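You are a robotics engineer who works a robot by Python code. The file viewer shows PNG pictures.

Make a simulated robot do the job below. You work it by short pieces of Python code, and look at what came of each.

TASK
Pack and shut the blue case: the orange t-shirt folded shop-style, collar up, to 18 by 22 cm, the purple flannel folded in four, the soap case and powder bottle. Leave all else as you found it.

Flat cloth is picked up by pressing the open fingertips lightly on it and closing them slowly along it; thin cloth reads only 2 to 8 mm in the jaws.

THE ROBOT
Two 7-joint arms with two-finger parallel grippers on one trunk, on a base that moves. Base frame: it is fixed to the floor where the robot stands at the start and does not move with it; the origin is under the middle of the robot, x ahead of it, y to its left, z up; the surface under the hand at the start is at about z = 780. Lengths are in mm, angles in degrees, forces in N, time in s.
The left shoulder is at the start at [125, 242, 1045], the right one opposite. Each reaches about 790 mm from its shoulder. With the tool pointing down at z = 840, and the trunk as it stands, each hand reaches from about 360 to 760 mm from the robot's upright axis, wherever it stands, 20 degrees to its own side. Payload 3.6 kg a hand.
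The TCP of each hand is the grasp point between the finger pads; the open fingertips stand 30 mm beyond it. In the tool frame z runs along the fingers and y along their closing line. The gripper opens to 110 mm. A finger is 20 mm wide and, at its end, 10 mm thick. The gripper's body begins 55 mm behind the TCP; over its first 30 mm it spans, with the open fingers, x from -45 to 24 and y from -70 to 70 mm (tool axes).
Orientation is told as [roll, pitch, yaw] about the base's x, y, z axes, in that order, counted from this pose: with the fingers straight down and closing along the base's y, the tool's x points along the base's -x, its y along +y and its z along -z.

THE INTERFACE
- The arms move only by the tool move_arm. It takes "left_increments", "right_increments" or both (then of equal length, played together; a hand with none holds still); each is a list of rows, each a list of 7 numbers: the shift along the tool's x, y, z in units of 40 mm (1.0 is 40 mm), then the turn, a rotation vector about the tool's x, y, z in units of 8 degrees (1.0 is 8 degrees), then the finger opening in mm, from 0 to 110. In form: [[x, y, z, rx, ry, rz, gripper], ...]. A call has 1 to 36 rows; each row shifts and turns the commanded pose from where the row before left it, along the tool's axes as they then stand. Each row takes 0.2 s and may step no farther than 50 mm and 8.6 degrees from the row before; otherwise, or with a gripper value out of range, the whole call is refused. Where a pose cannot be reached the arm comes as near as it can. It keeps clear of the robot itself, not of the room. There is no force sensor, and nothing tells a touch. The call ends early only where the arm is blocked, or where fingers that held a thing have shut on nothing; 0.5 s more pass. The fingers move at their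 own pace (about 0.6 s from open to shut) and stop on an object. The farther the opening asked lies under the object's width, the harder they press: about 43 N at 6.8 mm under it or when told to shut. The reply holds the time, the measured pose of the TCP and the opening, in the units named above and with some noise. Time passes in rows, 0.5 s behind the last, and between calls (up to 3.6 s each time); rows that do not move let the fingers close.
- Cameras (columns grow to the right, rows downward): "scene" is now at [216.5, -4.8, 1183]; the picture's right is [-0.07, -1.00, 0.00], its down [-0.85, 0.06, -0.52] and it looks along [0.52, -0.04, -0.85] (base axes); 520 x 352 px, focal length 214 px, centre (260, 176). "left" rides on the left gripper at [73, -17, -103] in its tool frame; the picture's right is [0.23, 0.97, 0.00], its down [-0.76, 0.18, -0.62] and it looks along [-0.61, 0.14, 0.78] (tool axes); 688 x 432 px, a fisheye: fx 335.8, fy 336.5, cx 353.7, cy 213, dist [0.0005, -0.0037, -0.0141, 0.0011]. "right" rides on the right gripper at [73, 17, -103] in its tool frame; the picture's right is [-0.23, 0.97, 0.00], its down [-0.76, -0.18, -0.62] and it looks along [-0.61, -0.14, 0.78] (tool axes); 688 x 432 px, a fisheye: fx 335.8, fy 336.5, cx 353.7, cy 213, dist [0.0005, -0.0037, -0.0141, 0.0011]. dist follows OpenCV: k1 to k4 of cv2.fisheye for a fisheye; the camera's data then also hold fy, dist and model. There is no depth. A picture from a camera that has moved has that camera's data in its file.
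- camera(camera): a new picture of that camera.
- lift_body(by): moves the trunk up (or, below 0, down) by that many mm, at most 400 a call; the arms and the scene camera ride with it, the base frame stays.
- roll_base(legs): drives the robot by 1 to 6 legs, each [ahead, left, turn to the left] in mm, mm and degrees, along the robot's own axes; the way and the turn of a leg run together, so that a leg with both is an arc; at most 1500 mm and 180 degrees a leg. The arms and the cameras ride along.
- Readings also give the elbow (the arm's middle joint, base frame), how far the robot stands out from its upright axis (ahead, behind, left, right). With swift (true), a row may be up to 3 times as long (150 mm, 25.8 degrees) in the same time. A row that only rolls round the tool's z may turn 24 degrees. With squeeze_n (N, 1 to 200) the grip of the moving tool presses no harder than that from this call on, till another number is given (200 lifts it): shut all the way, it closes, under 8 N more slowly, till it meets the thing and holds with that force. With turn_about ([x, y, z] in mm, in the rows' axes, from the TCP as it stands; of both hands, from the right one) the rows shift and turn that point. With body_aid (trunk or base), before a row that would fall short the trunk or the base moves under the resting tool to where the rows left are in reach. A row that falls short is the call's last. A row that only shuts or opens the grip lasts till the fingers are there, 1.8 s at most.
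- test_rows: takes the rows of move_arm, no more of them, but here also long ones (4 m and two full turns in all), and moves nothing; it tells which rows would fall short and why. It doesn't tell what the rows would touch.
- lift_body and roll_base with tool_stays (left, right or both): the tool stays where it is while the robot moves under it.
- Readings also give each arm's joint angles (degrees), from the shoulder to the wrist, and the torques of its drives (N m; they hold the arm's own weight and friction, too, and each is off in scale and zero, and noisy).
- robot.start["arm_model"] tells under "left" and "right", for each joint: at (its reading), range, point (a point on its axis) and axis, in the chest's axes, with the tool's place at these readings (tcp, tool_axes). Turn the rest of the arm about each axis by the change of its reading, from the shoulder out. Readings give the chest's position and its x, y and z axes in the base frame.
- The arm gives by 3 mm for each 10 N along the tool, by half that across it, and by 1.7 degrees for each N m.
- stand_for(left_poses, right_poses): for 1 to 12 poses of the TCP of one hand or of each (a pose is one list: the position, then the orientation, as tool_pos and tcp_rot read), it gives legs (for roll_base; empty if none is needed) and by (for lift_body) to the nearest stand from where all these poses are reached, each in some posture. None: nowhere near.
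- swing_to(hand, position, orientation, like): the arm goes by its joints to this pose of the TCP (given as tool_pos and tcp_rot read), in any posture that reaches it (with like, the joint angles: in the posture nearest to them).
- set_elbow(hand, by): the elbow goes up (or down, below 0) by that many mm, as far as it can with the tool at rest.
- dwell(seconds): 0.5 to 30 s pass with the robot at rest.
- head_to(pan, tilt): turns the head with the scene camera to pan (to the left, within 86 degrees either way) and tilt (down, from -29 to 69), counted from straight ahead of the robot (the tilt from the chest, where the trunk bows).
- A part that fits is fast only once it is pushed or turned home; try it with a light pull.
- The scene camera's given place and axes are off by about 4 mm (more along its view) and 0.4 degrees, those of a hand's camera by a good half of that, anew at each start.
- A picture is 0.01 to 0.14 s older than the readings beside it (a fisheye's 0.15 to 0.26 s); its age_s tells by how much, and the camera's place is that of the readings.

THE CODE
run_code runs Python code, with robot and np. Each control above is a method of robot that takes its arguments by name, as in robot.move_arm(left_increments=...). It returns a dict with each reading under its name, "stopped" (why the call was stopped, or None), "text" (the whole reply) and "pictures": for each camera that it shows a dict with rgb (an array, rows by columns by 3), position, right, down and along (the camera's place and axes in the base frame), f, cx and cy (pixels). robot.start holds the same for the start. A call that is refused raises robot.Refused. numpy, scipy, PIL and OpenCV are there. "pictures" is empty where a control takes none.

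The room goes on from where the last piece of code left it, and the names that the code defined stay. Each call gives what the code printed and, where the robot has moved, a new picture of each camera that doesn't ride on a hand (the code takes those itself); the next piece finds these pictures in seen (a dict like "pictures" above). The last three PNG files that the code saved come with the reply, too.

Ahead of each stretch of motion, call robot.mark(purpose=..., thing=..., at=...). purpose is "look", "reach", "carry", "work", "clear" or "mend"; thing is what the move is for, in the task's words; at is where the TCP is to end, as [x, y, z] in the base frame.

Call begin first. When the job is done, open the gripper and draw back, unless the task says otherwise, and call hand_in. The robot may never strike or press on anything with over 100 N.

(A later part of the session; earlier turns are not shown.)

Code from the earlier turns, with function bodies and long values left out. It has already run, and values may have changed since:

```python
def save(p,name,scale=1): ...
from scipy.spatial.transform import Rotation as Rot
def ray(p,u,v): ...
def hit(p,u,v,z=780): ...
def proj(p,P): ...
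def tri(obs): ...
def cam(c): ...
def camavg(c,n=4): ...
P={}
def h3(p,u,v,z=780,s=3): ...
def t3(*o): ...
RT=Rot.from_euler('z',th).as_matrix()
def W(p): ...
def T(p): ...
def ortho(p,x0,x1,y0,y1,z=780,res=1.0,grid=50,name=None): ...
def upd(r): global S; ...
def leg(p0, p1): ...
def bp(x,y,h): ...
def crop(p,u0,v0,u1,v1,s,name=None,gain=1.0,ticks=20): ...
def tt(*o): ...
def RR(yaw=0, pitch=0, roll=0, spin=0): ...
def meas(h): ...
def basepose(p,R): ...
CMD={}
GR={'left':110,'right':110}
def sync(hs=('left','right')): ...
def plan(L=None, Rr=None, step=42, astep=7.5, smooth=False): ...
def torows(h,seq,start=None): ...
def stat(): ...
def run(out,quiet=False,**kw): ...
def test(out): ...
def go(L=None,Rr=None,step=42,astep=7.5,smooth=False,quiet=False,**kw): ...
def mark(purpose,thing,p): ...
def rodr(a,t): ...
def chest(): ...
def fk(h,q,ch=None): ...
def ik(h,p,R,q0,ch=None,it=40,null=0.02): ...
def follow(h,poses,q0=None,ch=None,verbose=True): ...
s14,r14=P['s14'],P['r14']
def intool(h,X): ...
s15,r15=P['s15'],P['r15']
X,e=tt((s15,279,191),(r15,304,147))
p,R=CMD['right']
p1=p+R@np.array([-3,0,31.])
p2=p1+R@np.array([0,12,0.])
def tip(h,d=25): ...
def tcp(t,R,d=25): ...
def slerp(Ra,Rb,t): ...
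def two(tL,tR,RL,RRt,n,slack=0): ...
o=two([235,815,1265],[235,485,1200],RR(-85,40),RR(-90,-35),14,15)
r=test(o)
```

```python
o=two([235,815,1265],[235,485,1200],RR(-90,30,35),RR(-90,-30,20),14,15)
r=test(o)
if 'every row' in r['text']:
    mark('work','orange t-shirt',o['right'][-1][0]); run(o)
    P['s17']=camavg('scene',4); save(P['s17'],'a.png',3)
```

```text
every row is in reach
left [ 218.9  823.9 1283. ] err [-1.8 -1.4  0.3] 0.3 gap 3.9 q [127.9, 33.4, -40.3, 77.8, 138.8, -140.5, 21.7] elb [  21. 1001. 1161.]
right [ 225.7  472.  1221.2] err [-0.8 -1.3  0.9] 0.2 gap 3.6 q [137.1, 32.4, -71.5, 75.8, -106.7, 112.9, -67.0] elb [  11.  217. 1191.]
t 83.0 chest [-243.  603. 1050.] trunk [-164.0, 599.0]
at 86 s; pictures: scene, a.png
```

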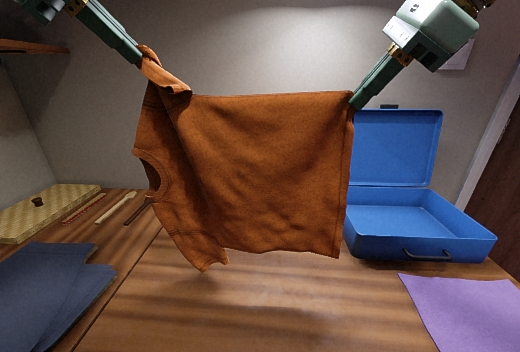

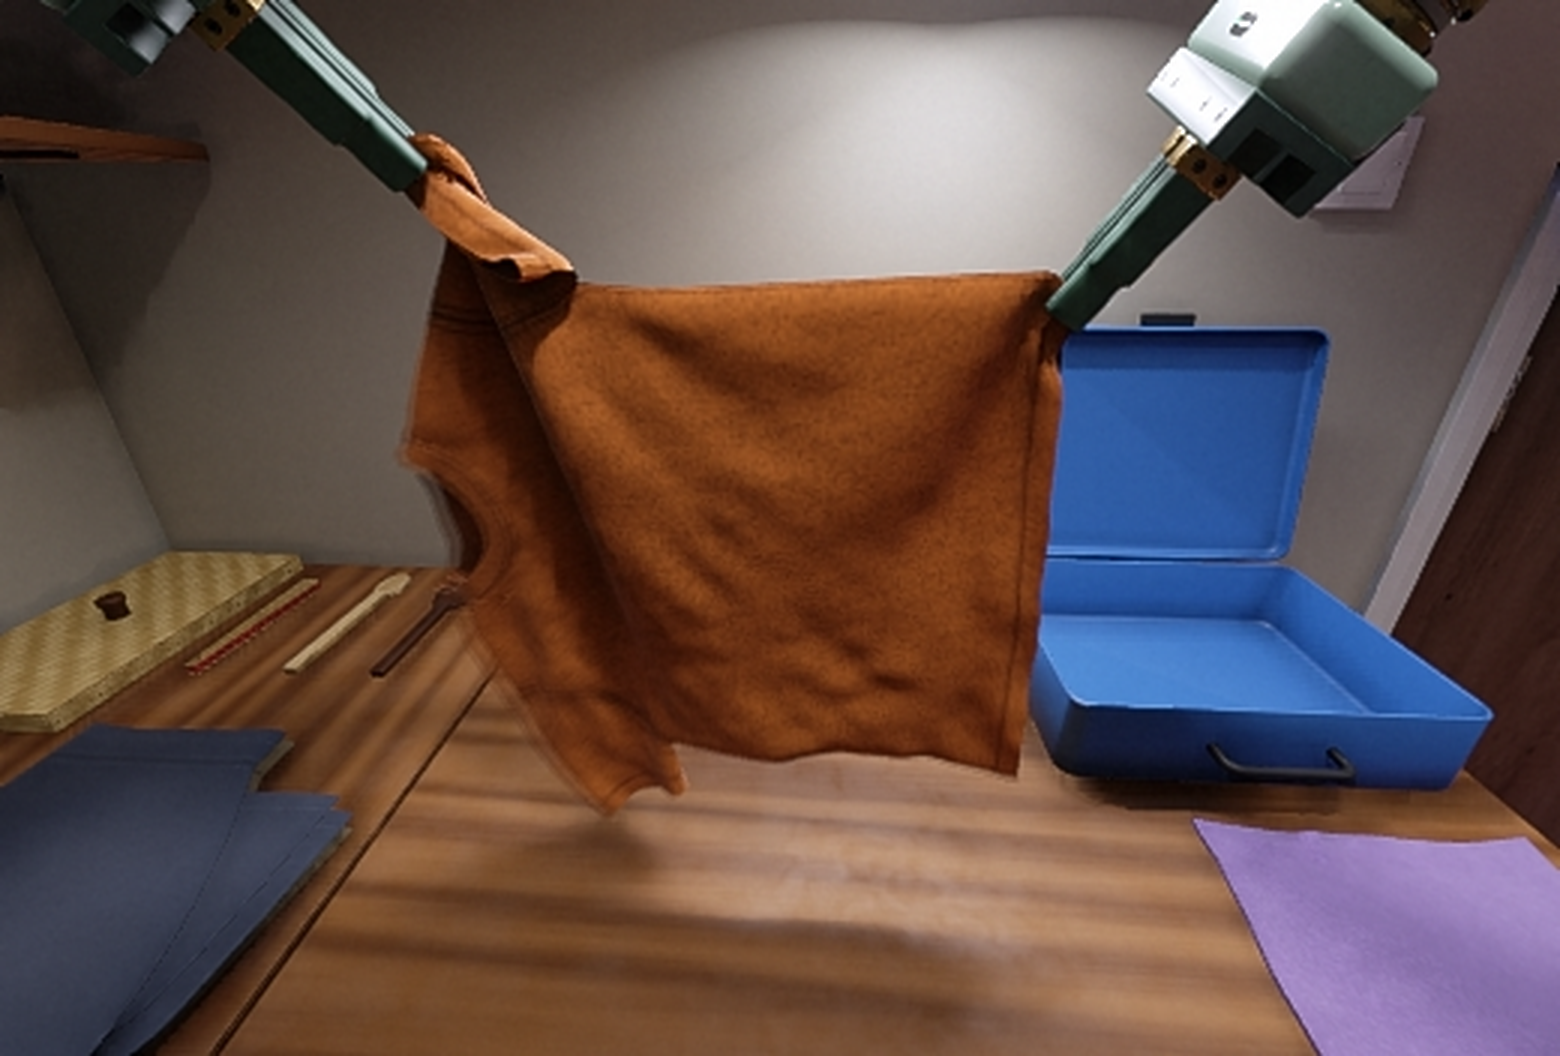

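```python
P['s17']=camavg('scene',6); P['r17']=camavg('right',3); P['l17']=camavg('left',3)
crop(P['s17'],120,35,240,280,5,'a.png',2.0,10); save(P['r17'],'b.png',1.5); save(P['l17'],'c.png',1.5)
s17=P['s17']
def onX(p,u,v,x):
    d=RT.T@ray(p,u,v); o=T(p['position']); return np.round(o+d*(x-o[0])/d[0])
for n,(u,v) in dict(hemtop=(351,91),hembot=(339,258),armpit=(192,95),armpit2=(224,248),cuffa=(228,264),cuffb=(203,271),neck1=(134,151),neck2=(152,198)).items(): print(n,onX(s17,u,v,240),onX(s17,u,v,270))
```

```text
hemtop [ 240.  490. 1211.] [ 270.  480. 1209.]
hembot [240. 456. 876.] [270. 443. 846.]
armpit [ 240.  733. 1204.] [ 270.  743. 1202.]
armpit2 [240. 705. 892.] [270. 713. 863.]
cuffa [240. 699. 845.] [270. 707. 812.]
cuffb [240. 759. 819.] [270. 772. 784.]
neck1 [ 240.  850. 1111.] [ 270.  871. 1100.]
neck2 [ 240.  838. 1014.] [270. 858. 996.]
at 86 s; pictures: a.png, b.png, c.png
```

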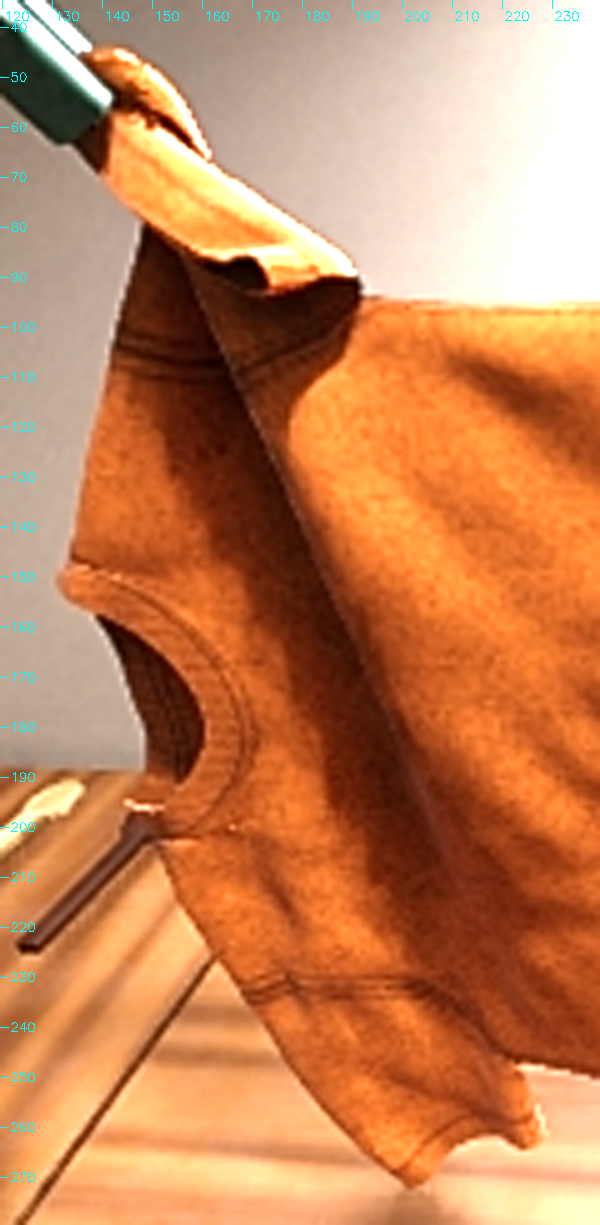

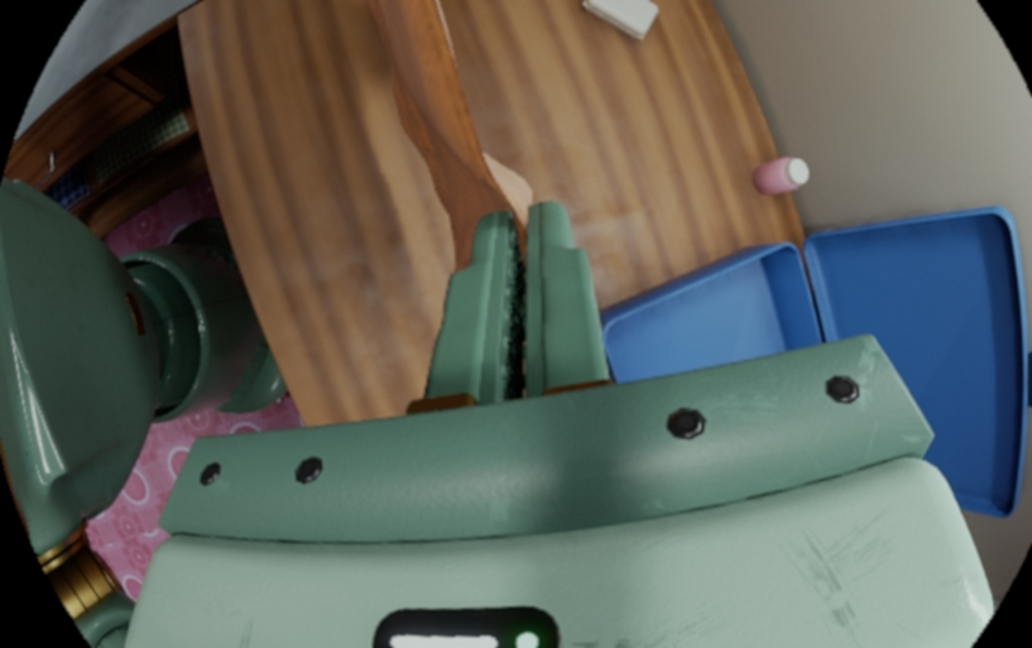

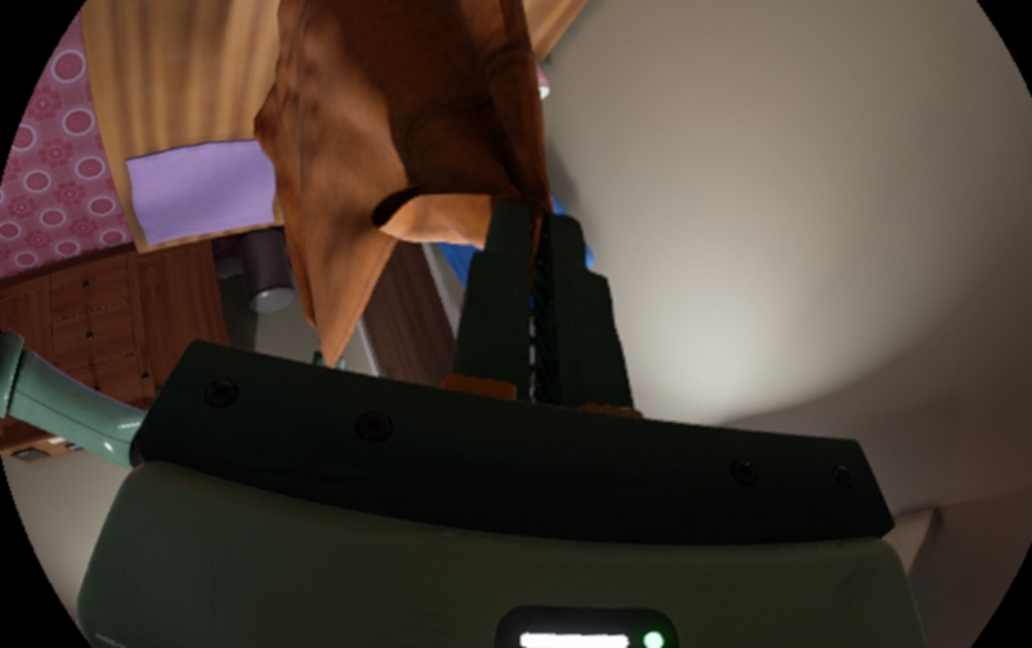

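```python
def TW(t,R,g=None,n=1): return (tcp(t,R),R,g,n)
Lw=[TW([435,815,1275],RR(-90,22,62)),TW([400,815,1222],RR(-90,22,55)),TW([230,815,1075],RR(-90,25,35)),TW([65,815,880],RR(-90,25,12)),TW([12,815,803],RR(-90,25,0))]
Rw=[TW([435,485,1210],RR(-90,-22,55)),TW([403,485,1157],RR(-90,-22,50)),TW([242,485,1011],RR(-90,-22,32)),TW([92,485,822],RR(-90,-20,15)),TW([75,485,800],RR(-90,-20,10))]
follow('left',Lw); follow('right',Rw)
o=plan(Lw,Rw,step=28,smooth=1); r=test(o); print(len(o['left']))
```

```text
left [ 413.  819. 1286.] err 0.0 [ 119.    3.   -4.   49.   47. -104.  -37.] elb [  75.  858. 1134.]
left [ 380.  820. 1235.] err 0.0 [ 109.    2.    0.   66.   58. -125.  -27.] elb [  86.  855. 1082.]
left [ 216.  824. 1094.] err 0.0 [  91.   40.  -27.  112.  124. -135.   22.] elb [  19. 1037. 1002.]
left [ 60. 825. 902.] err 0.0 [  47.   55.  -12.  142.  130. -123.   19.] elb [-109. 1098.  899.]
left [ 12. 826. 826.] err 5.1 [  27.   54.   -9.  142.  126. -122.   10.] elb [-162. 1095.  866.]
right [ 415.  480. 1223.] err 0.0 [ 133.   17.  -81.   52. -124.   77.  -61.] elb [  48.  299. 1184.]
right [ 384.  479. 1172.] err 0.0 [ 131.   25.  -83.   69. -124.   78.  -53.] elb [  43.  256. 1166.]
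right [ 229.  477. 1031.] err 0.0 [ 125.   45.  -85.  112. -120.   84.  -36.] elb [   5.  162. 1118.]
right [ 86. 477. 845.] err 0.0 [ 111.   53. -101.  138. -130.   74.  -18.] elb [ -13.  131. 1053.]
right [ 71. 477. 823.] err 0.0 [ 107.   53. -101.  138. -128.   73.  -20.] elb [ -14.  131. 1040.]
every row is in reach
31
at 86 s; pictures: scene
```

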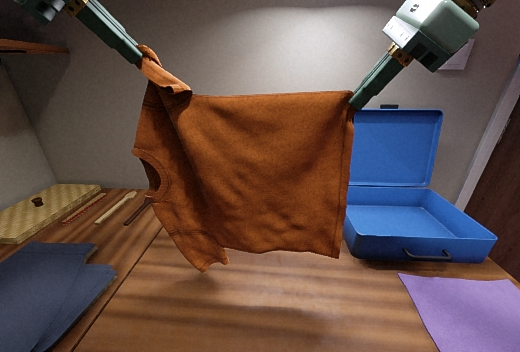

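```python
Lw=[TW([435,815,1275],RR(-90,22,62)),TW([400,815,1222],RR(-90,22,55)),TW([230,815,1075],RR(-90,22,35)),TW([150,815,980],RR(-90,18,18))]
Rw=[TW([435,485,1210],RR(-90,-22,55)),TW([403,485,1157],RR(-90,-22,50)),TW([242,485,1011],RR(-90,-22,32)),TW([168,485,918],RR(-90,-20,20))]
o=plan(Lw,Rw,step=26,smooth=1)
mark('work','orange t-shirt',[12,826,826]); run(o)
upd(robot.head_to(pan=5,tilt=52))
P['s18']=camavg('scene',3); save(P['s18'],'a.png',3)
```

```text
left [ 140.9  821.7 1003. ] err [-1.4 -0.6  0.4] 0.1 gap 3.6 q [89.5, 53.7, -40.0, 123.9, 136.3, -127.4, 23.3] elb [ -27. 1085. 1004.]
right [158.3 476.2 940.1] err [-1.1 -0.8  0. ] 0.3 gap 3.6 q [110.6, 49.1, -80.6, 125.1, -122.9, 89.2, -35.0] elb [-1.000e+00  1.440e+02  1.062e+03]
t 91.3 chest [-243.  603. 1050.] trunk [-164.0, 599.0]
at 93 s; pictures: scene, a.png
```

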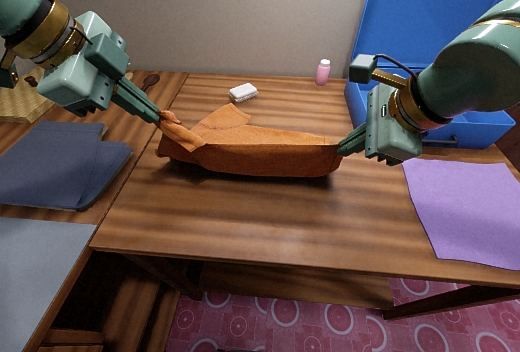

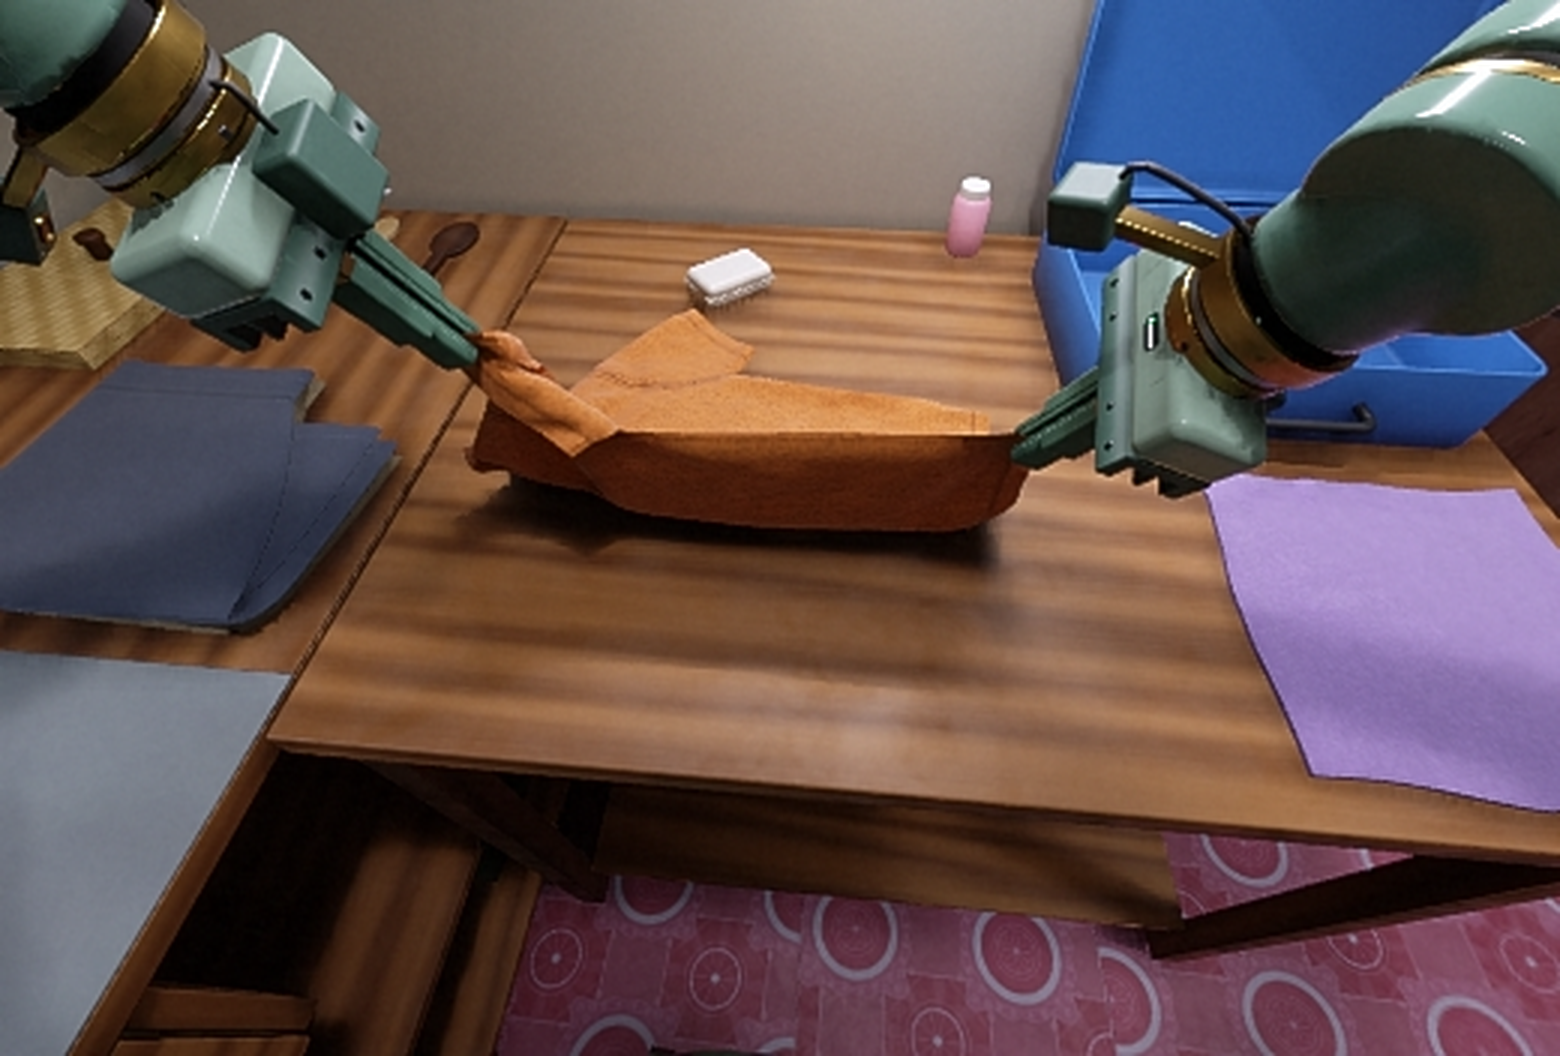

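```python
stat()
P['s18']=camavg('scene',4)
ortho(P['s18'],-20,620,380,980,z=785,res=0.6,name='a.png')
Lw=[TW([80,815,890],RR(-90,15,5)),TW([22,815,806],RR(-90,12,0))]
Rw=[TW([105,485,830],RR(-90,-20,12)),TW([85,485,803],RR(-90,-20,8))]
follow('left',Lw); follow('right',Rw);
```

```text
left [ 141.1  821.8 1003.1] err [-1.2 -0.6  0.5] 0.1 gap 3.6 q [89.6, 53.7, -40.0, 123.9, 136.3, -127.4, 23.3] elb [ -26. 1085. 1005.]
right [158.3 476.3 940.2] err [-1.1 -0.7  0.1] 0.3 gap 3.6 q [110.6, 49.1, -80.6, 125.0, -122.9, 89.2, -35.0] elb [   0.  144. 1062.]
t 93.0 chest [-243.  603. 1050.] trunk [-164.0, 599.0]
left [ 78. 821. 914.] err 0.0 [  80.   61.  -46.  133.  135. -120.   20.] elb [ -62. 1106.  983.]
left [ 22. 820. 830.] err 4.8 [  59.   62.  -43.  142.  123. -119.   21.] elb [ -98. 1110.  934.]
right [100. 477. 853.] err 0.0 [ 103.   52.  -89.  134. -126.   82.  -28.] elb [ -12.  133. 1028.]
right [ 82. 477. 826.] err 0.0 [ 100.   52.  -91.  134. -126.   80.  -28.] elb [ -15.  131. 1016.]
at 93 s; pictures: a.png
```

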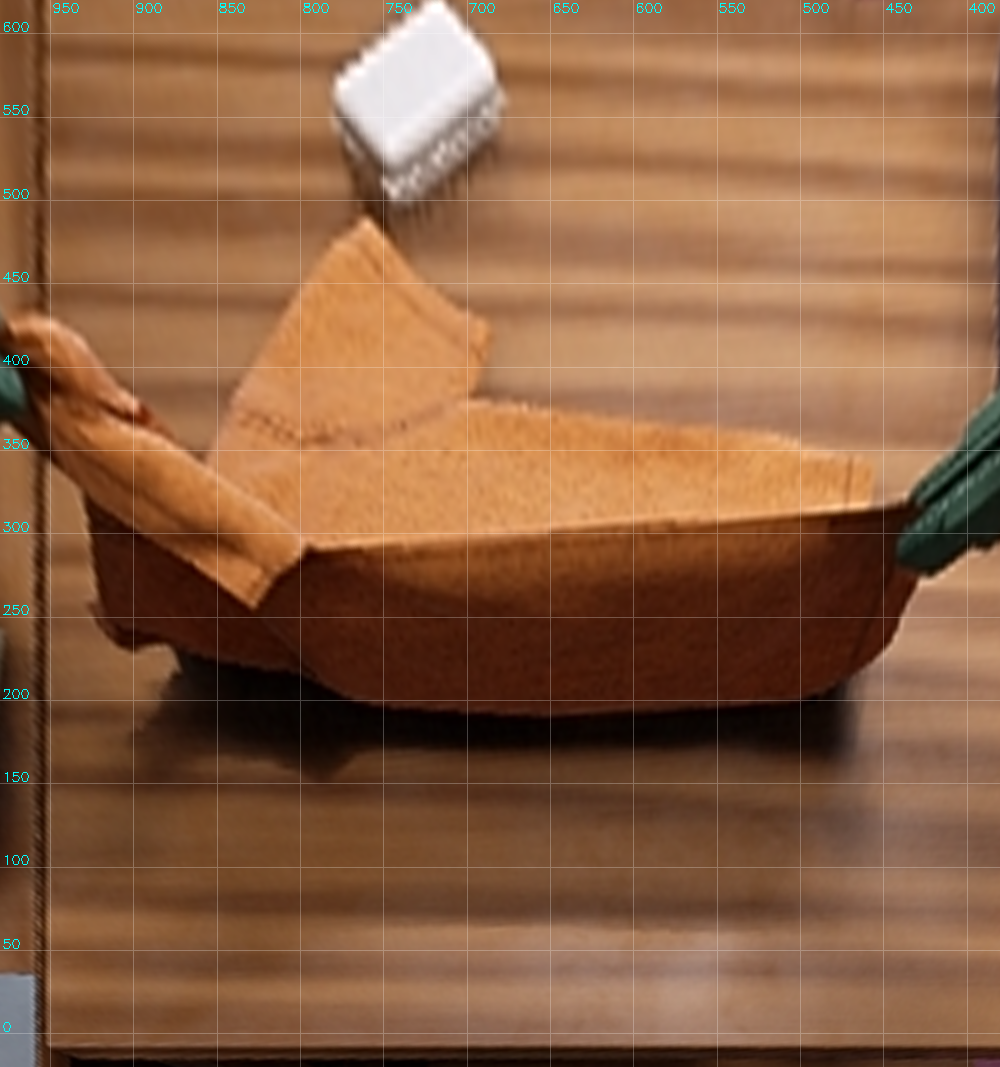

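```python
Lw=[TW([72,815,895],RR(-90,15,0)),TW([0,812,810],RR(-90,15,-18))]
Rw=[TW([100,485,838],RR(-90,-20,8)),TW([66,485,802],RR(-90,-20,0))]
follow('left',Lw); follow('right',Rw)
o=plan(Lw,Rw,step=26,smooth=1); r=test(o)
if 'every row' in r['text']:
    mark('work','orange t-shirt',Lw[-1][0]); run(o)
    P['s19']=camavg('scene',6); save(P['s19'],'a.png',3)
    ortho(P['s19'],-50,560,380,980,z=785,res=0.6,name='b.png')
```

```text
left [ 72. 821. 919.] err 0.0 [  90.   63.  -57.  131.  140. -116.   17.] elb [ -61. 1110. 1010.]
left [  8. 818. 833.] err 0.0 [  82.   65.  -69.  133.  138. -109.    9.] elb [ -77. 1115.  985.]
right [ 97. 477. 861.] err 0.0 [ 102.   52.  -85.  132. -122.   85.  -33.] elb [ -10.  134. 1025.]
right [ 66. 476. 825.] err 0.0 [  96.   52.  -87.  132. -119.   84.  -35.] elb [ -14.  133. 1005.]
every row is in reach
left [  6.  817.1 833.8] err [-1.7 -1.1  0.8] 0.2 gap 3.6 q [64.8, 60.1, -49.2, 133.6, 142.1, -122.4, 19.3] elb [ -82. 1105.  940.]
right [ 64.5 475.2 826.4] err [-1.5 -1.2  0.9] 0.2 gap 3.6 q [96.2, 52.4, -86.3, 132.5, -119.2, 84.5, -35.0] elb [ -16.  132. 1006.]
t 95.6 chest [-244.  603. 1050.] trunk [-164.0, 599.0]
at 96 s; pictures: scene, a.png, b.png
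```

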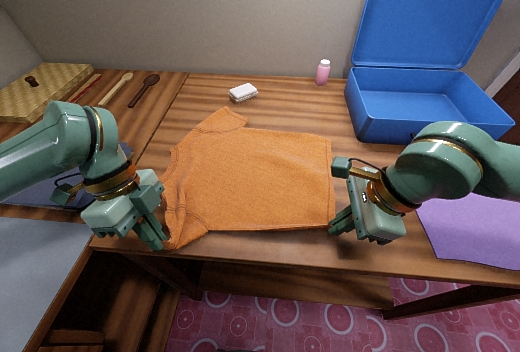

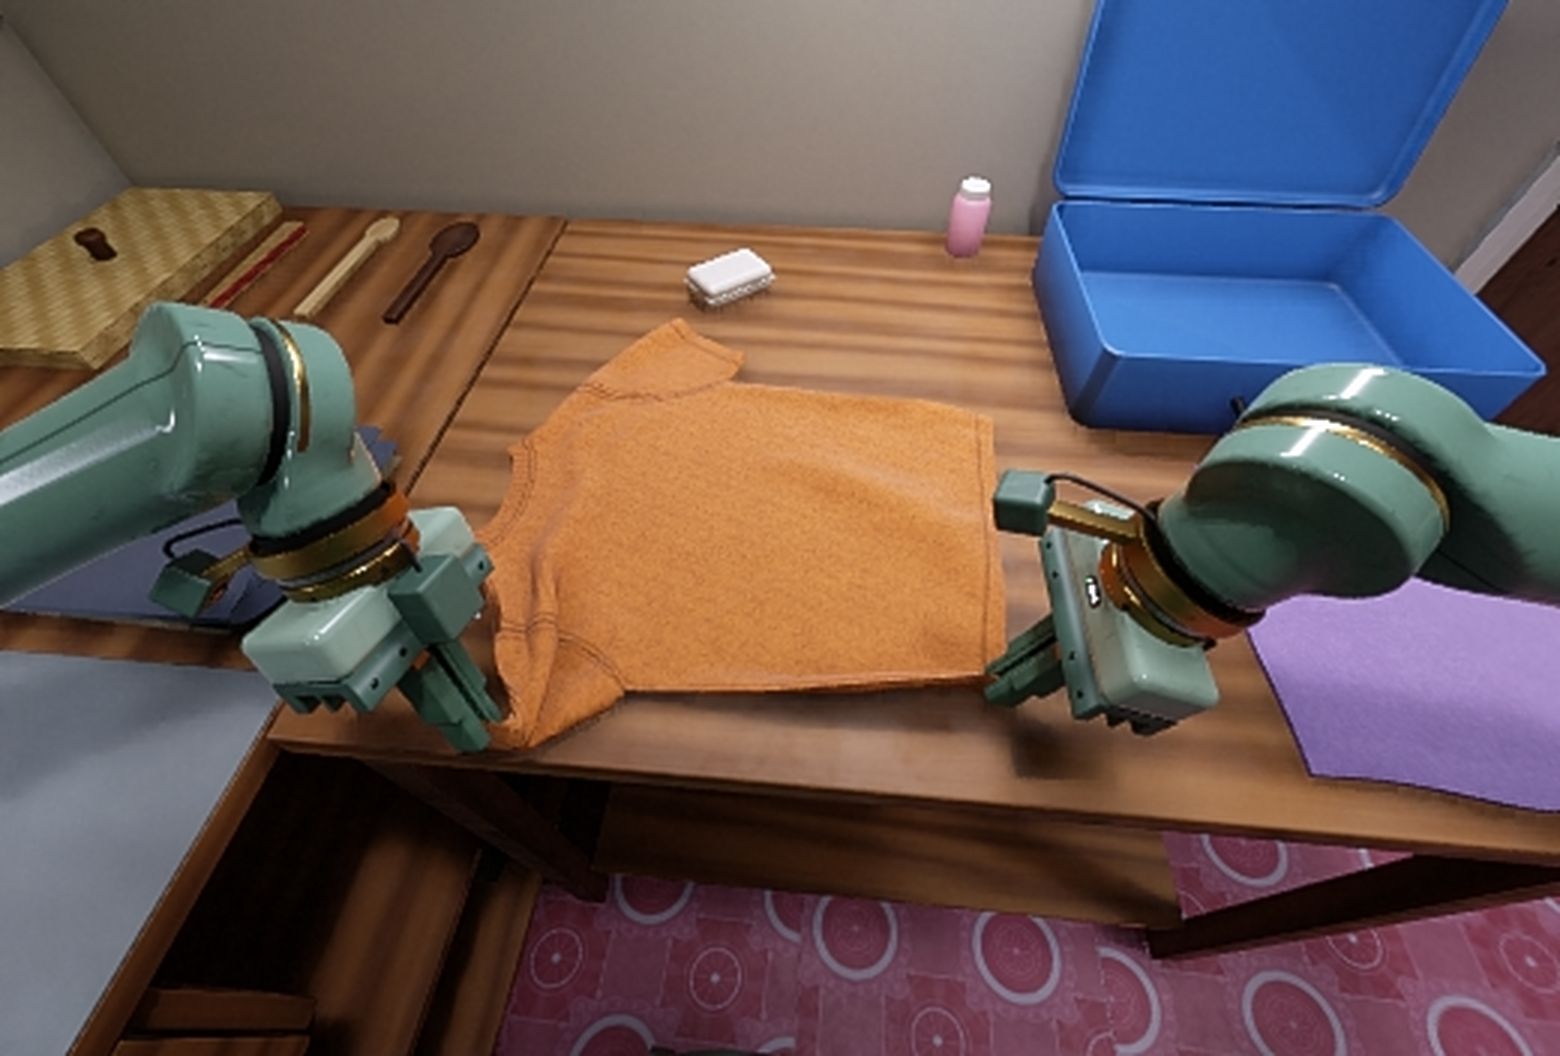

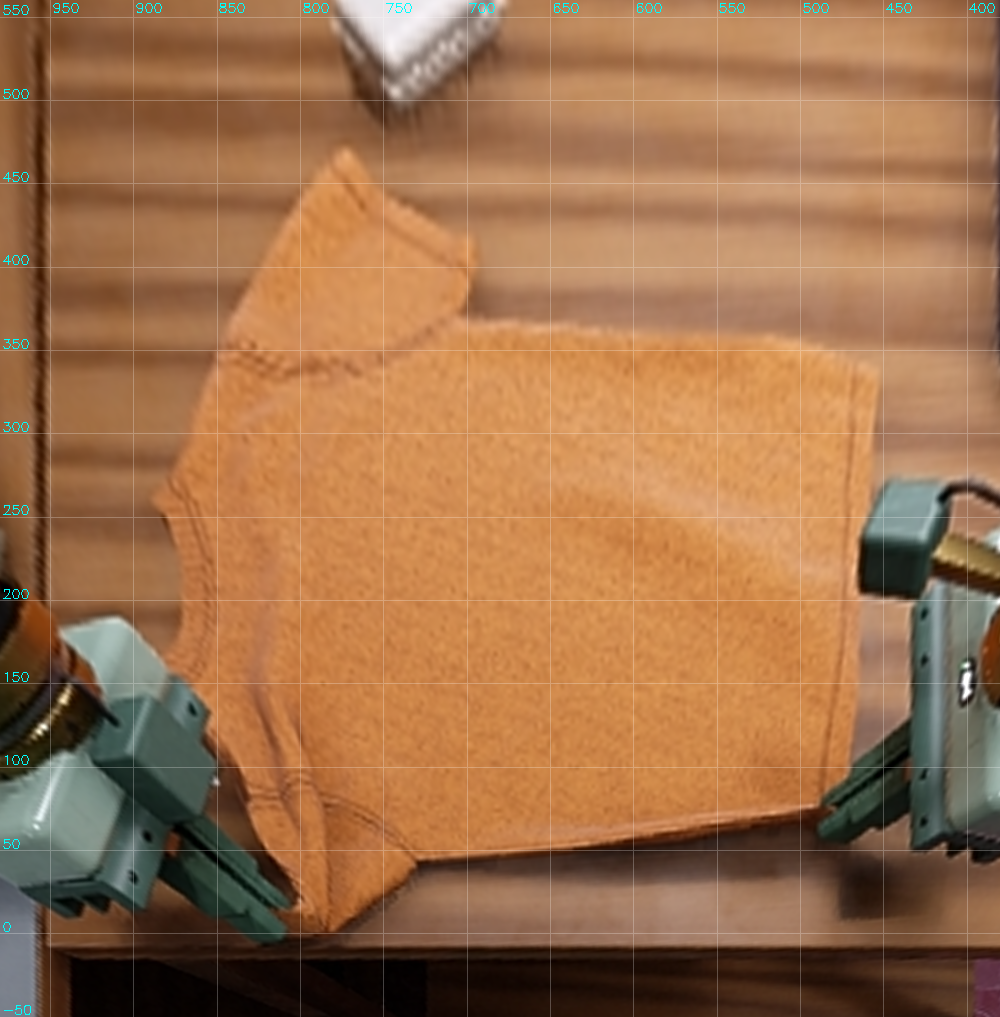

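```python
Lw=[TW([50,810,880],RR(-90,15,-16)),TW([125,805,905],RR(-90,15,-16)),TW([205,800,872],RR(-90,15,-16)),TW([256,797,808],RR(-90,15,-16))]
Rw=[TW([78,483,825],RR(-90,-20,-5)),TW([105,481,836],RR(-90,-20,-12)),TW([138,479,826],RR(-90,-20,-20)),TW([158,478,801],RR(-90,-20,-25))]
follow('left',Lw); follow('right',Rw)
o=plan(Lw,Rw,step=24,smooth=1); r=test(o)
if 'every row' in r['text']:
    mark('work','orange t-shirt',Lw[-1][0]); run(o)
    P['s20']=camavg('scene',6); save(P['s20'],'a.png',3)
    ortho(P['s20'],-50,560,380,980,z=787,res=0.6,name='b.png')
```

```text
left [ 57. 816. 903.] err 0.0 [ 113.   61.  -90.  123.  150. -106.    4.] elb [ -50. 1105. 1063.]
left [132. 811. 928.] err 0.0 [ 115.   52.  -89.  105.  156. -114.    0.] elb [ -10. 1071. 1075.]
left [212. 806. 895.] err 0.0 [ 102.   40.  -77.   82.  151. -126.   -2.] elb [  33. 1022. 1028.]
left [263. 803. 831.] err 0.0 [  95.   30.  -74.   63.  141. -124.  -15.] elb [ 55. 977. 994.]
right [ 80. 474. 848.] err 0.0 [  98.   50.  -83.  126. -111.   90.  -44.] elb [  -7.  140. 1013.]
right [110. 473. 859.] err 0.0 [ 100.   46.  -83.  113. -104.   96.  -56.] elb [  10.  156. 1019.]
right [147. 471. 848.] err 0.0 [101.  40. -87.  97. -99. 103. -70.] elb [  31.  184. 1019.]
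right [169. 470. 822.] err 0.0 [100.  35. -90.  85. -97. 106. -79.] elb [  45.  207. 1010.]
every row is in reach
left [260.9 802.8 832.4] err [-2.  -0.4  1.2] 0.2 gap 3.6 q [88.0, 27.9, -58.9, 64.7, 138.2, -136.6, -5.5] elb [ 52. 969. 964.]
right [166.6 469.2 822.7] err [-1.9 -1.   0.4] 0.4 gap 3.6 q [100.7, 35.3, -91.0, 86.5, -96.8, 105.1, -78.5] elb [  43.  205. 1014.]
t 99.4 chest [-244.  604. 1050.] trunk [-164.0, 599.0]
at 99 s; pictures: scene, a.png, b.png
```

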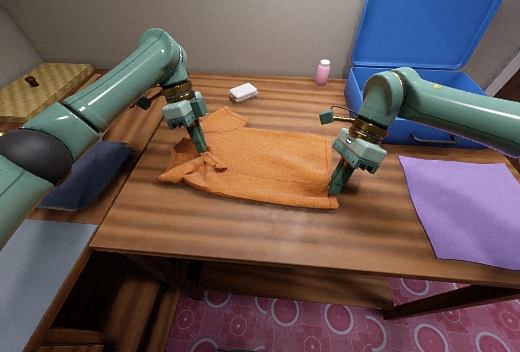

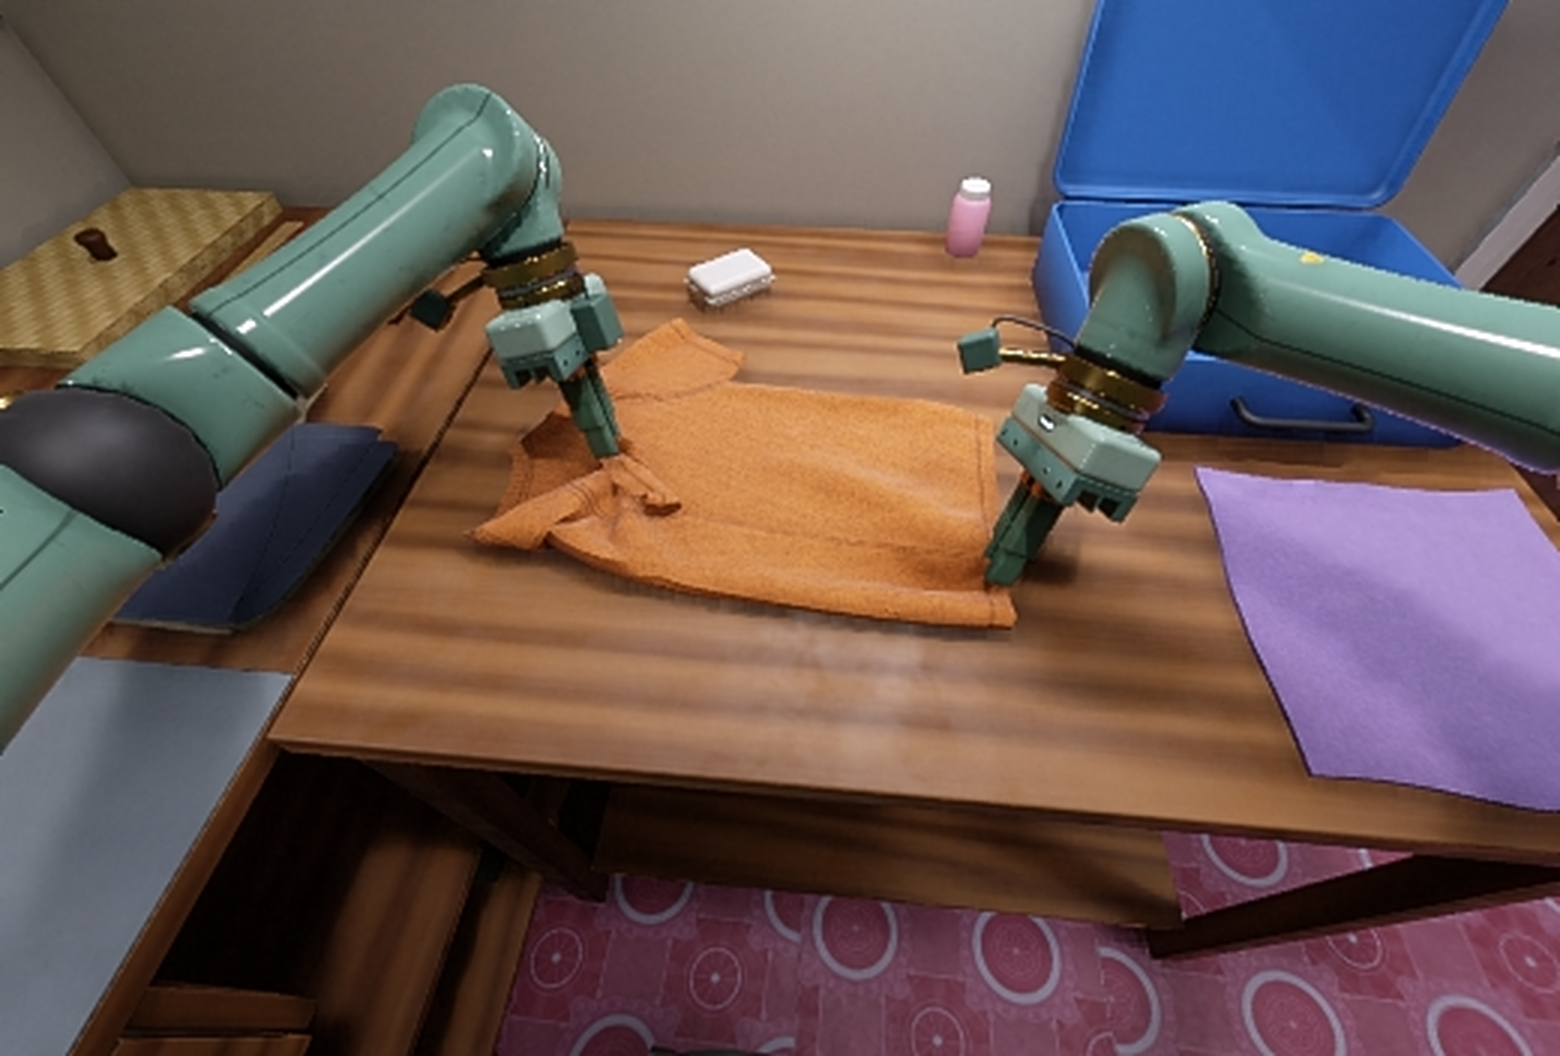

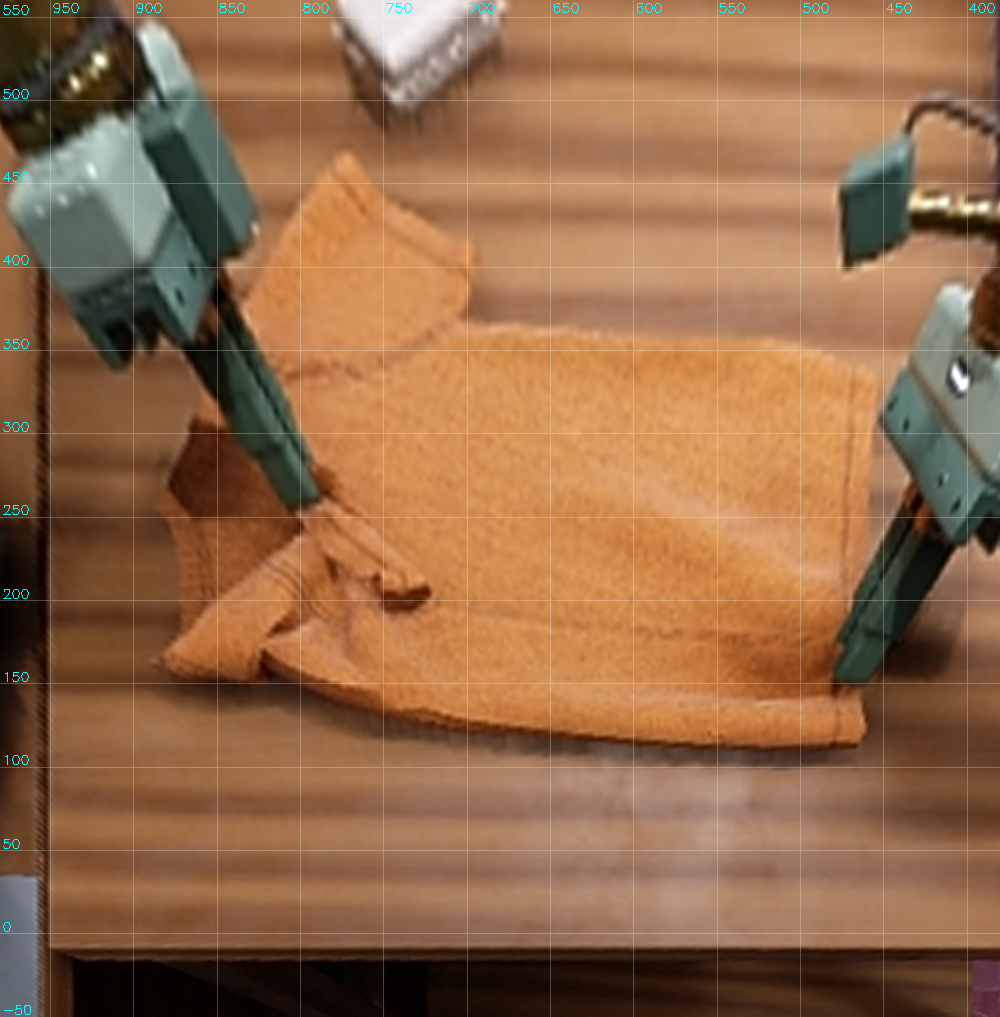

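```python
P['l20']=camavg('left',4); P['r20']=camavg('right',4); P['s20']=camavg('scene',10)
crop(P['s20'],150,130,250,210,12,'a.png',1.0,10); save(P['l20'],'b.png',2); save(P['r20'],'c.png',2)
```

```text
at 99 s; pictures: a.png, b.png, c.png
```

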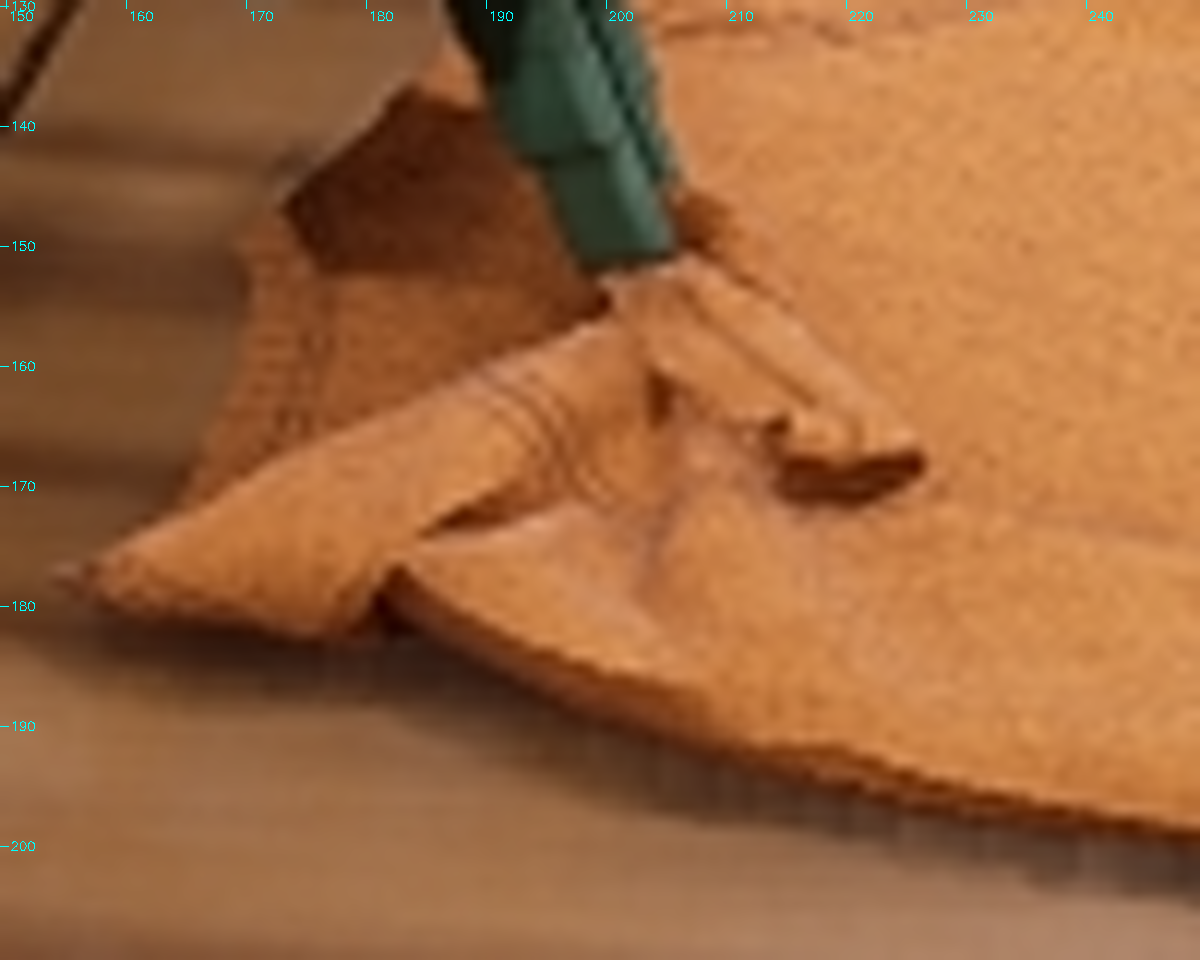

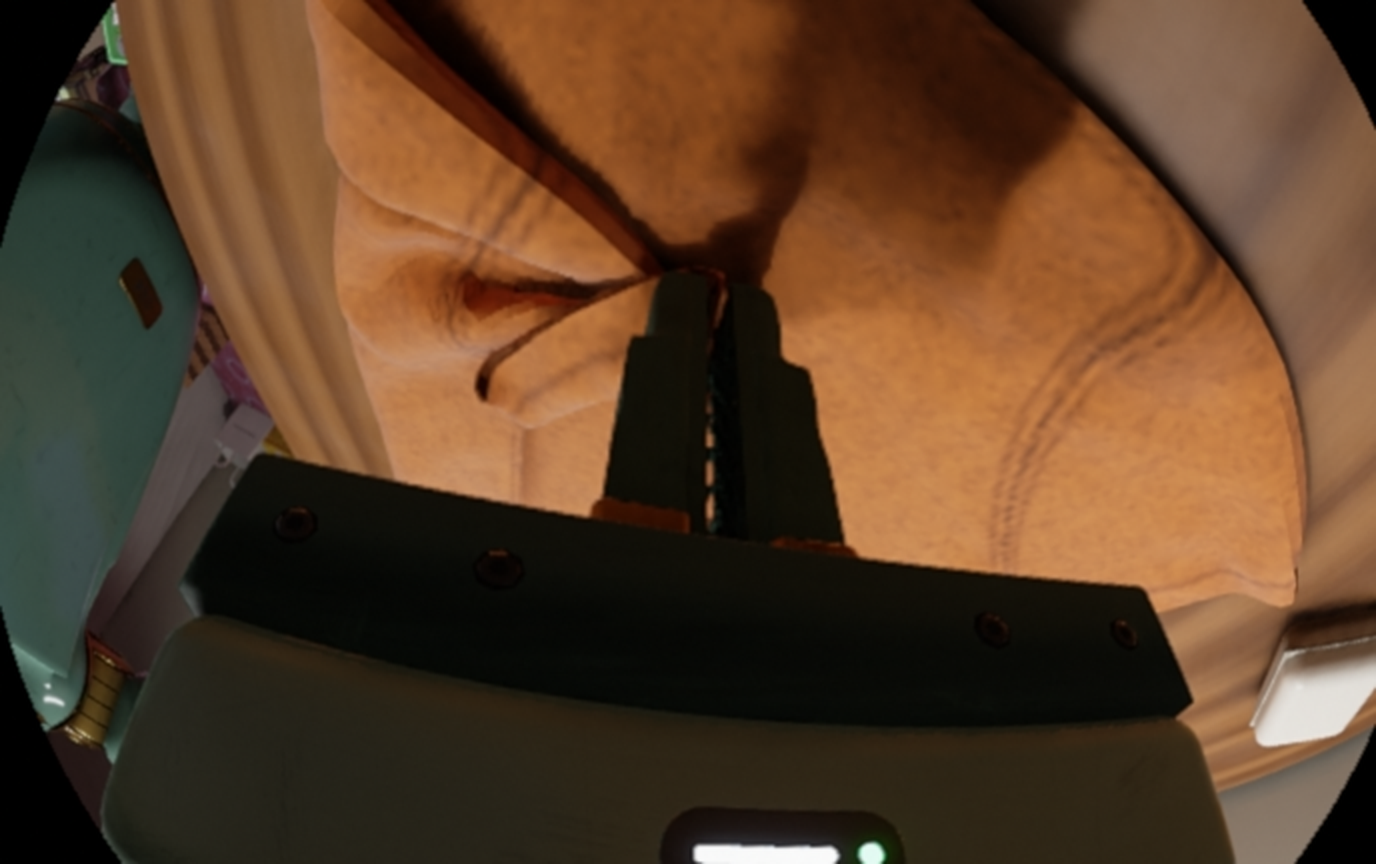

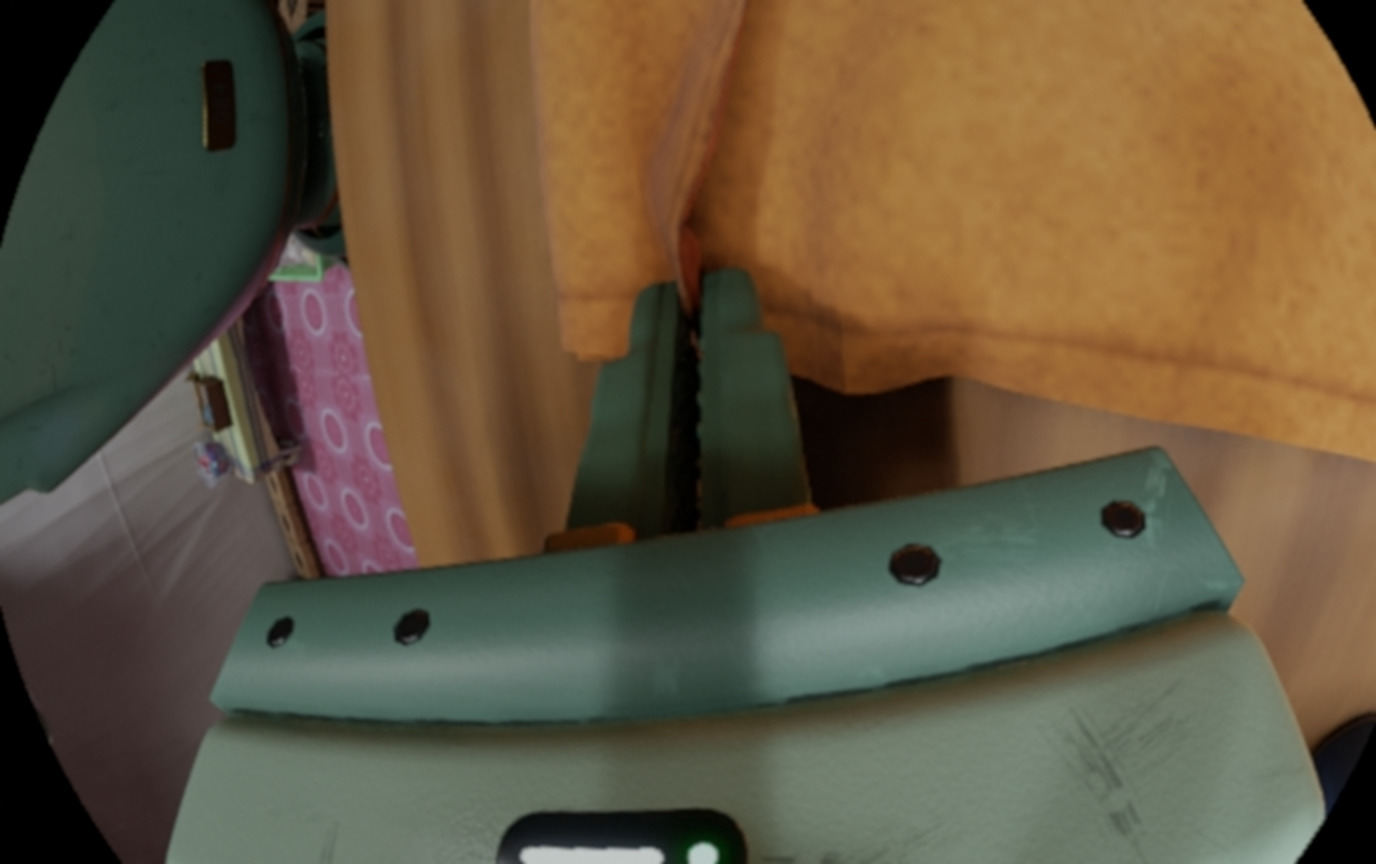

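```python
Lw=[TW([215,800,840],RR(-90,15,-10)),TW([170,802,850],RR(-90,15,-5)),TW([185,802,825],RR(-90,15,-8))]
o=plan(Lw,None,step=20,smooth=1)
mark('work','orange t-shirt',Lw[-1][0]); run(o)
P['s21']=camavg('scene',6); P['l21']=camavg('left',3)
ortho(P['s21'],50,500,400,950,z=787,res=0.5,name='a.png'); save(P['l21'],'b.png',2)
```

```text
left [187.2 807.7 849.6] err [-1.3 -0.7  0.7] 0.1 gap 3.6 q [80.8, 42.7, -55.0, 98.0, 134.3, -127.5, 5.4] elb [   3. 1039.  951.]
right [166.7 469.2 822.9] err [-1.8 -1.1  0.6] 0.2 gap 3.6 q [100.7, 35.2, -91.1, 86.3, -96.8, 105.1, -78.6] elb [  43.  205. 1014.]
t 101.6 chest [-244.  604. 1051.] trunk [-164.0, 599.0]
at 102 s; pictures: scene, a.png, b.png
```

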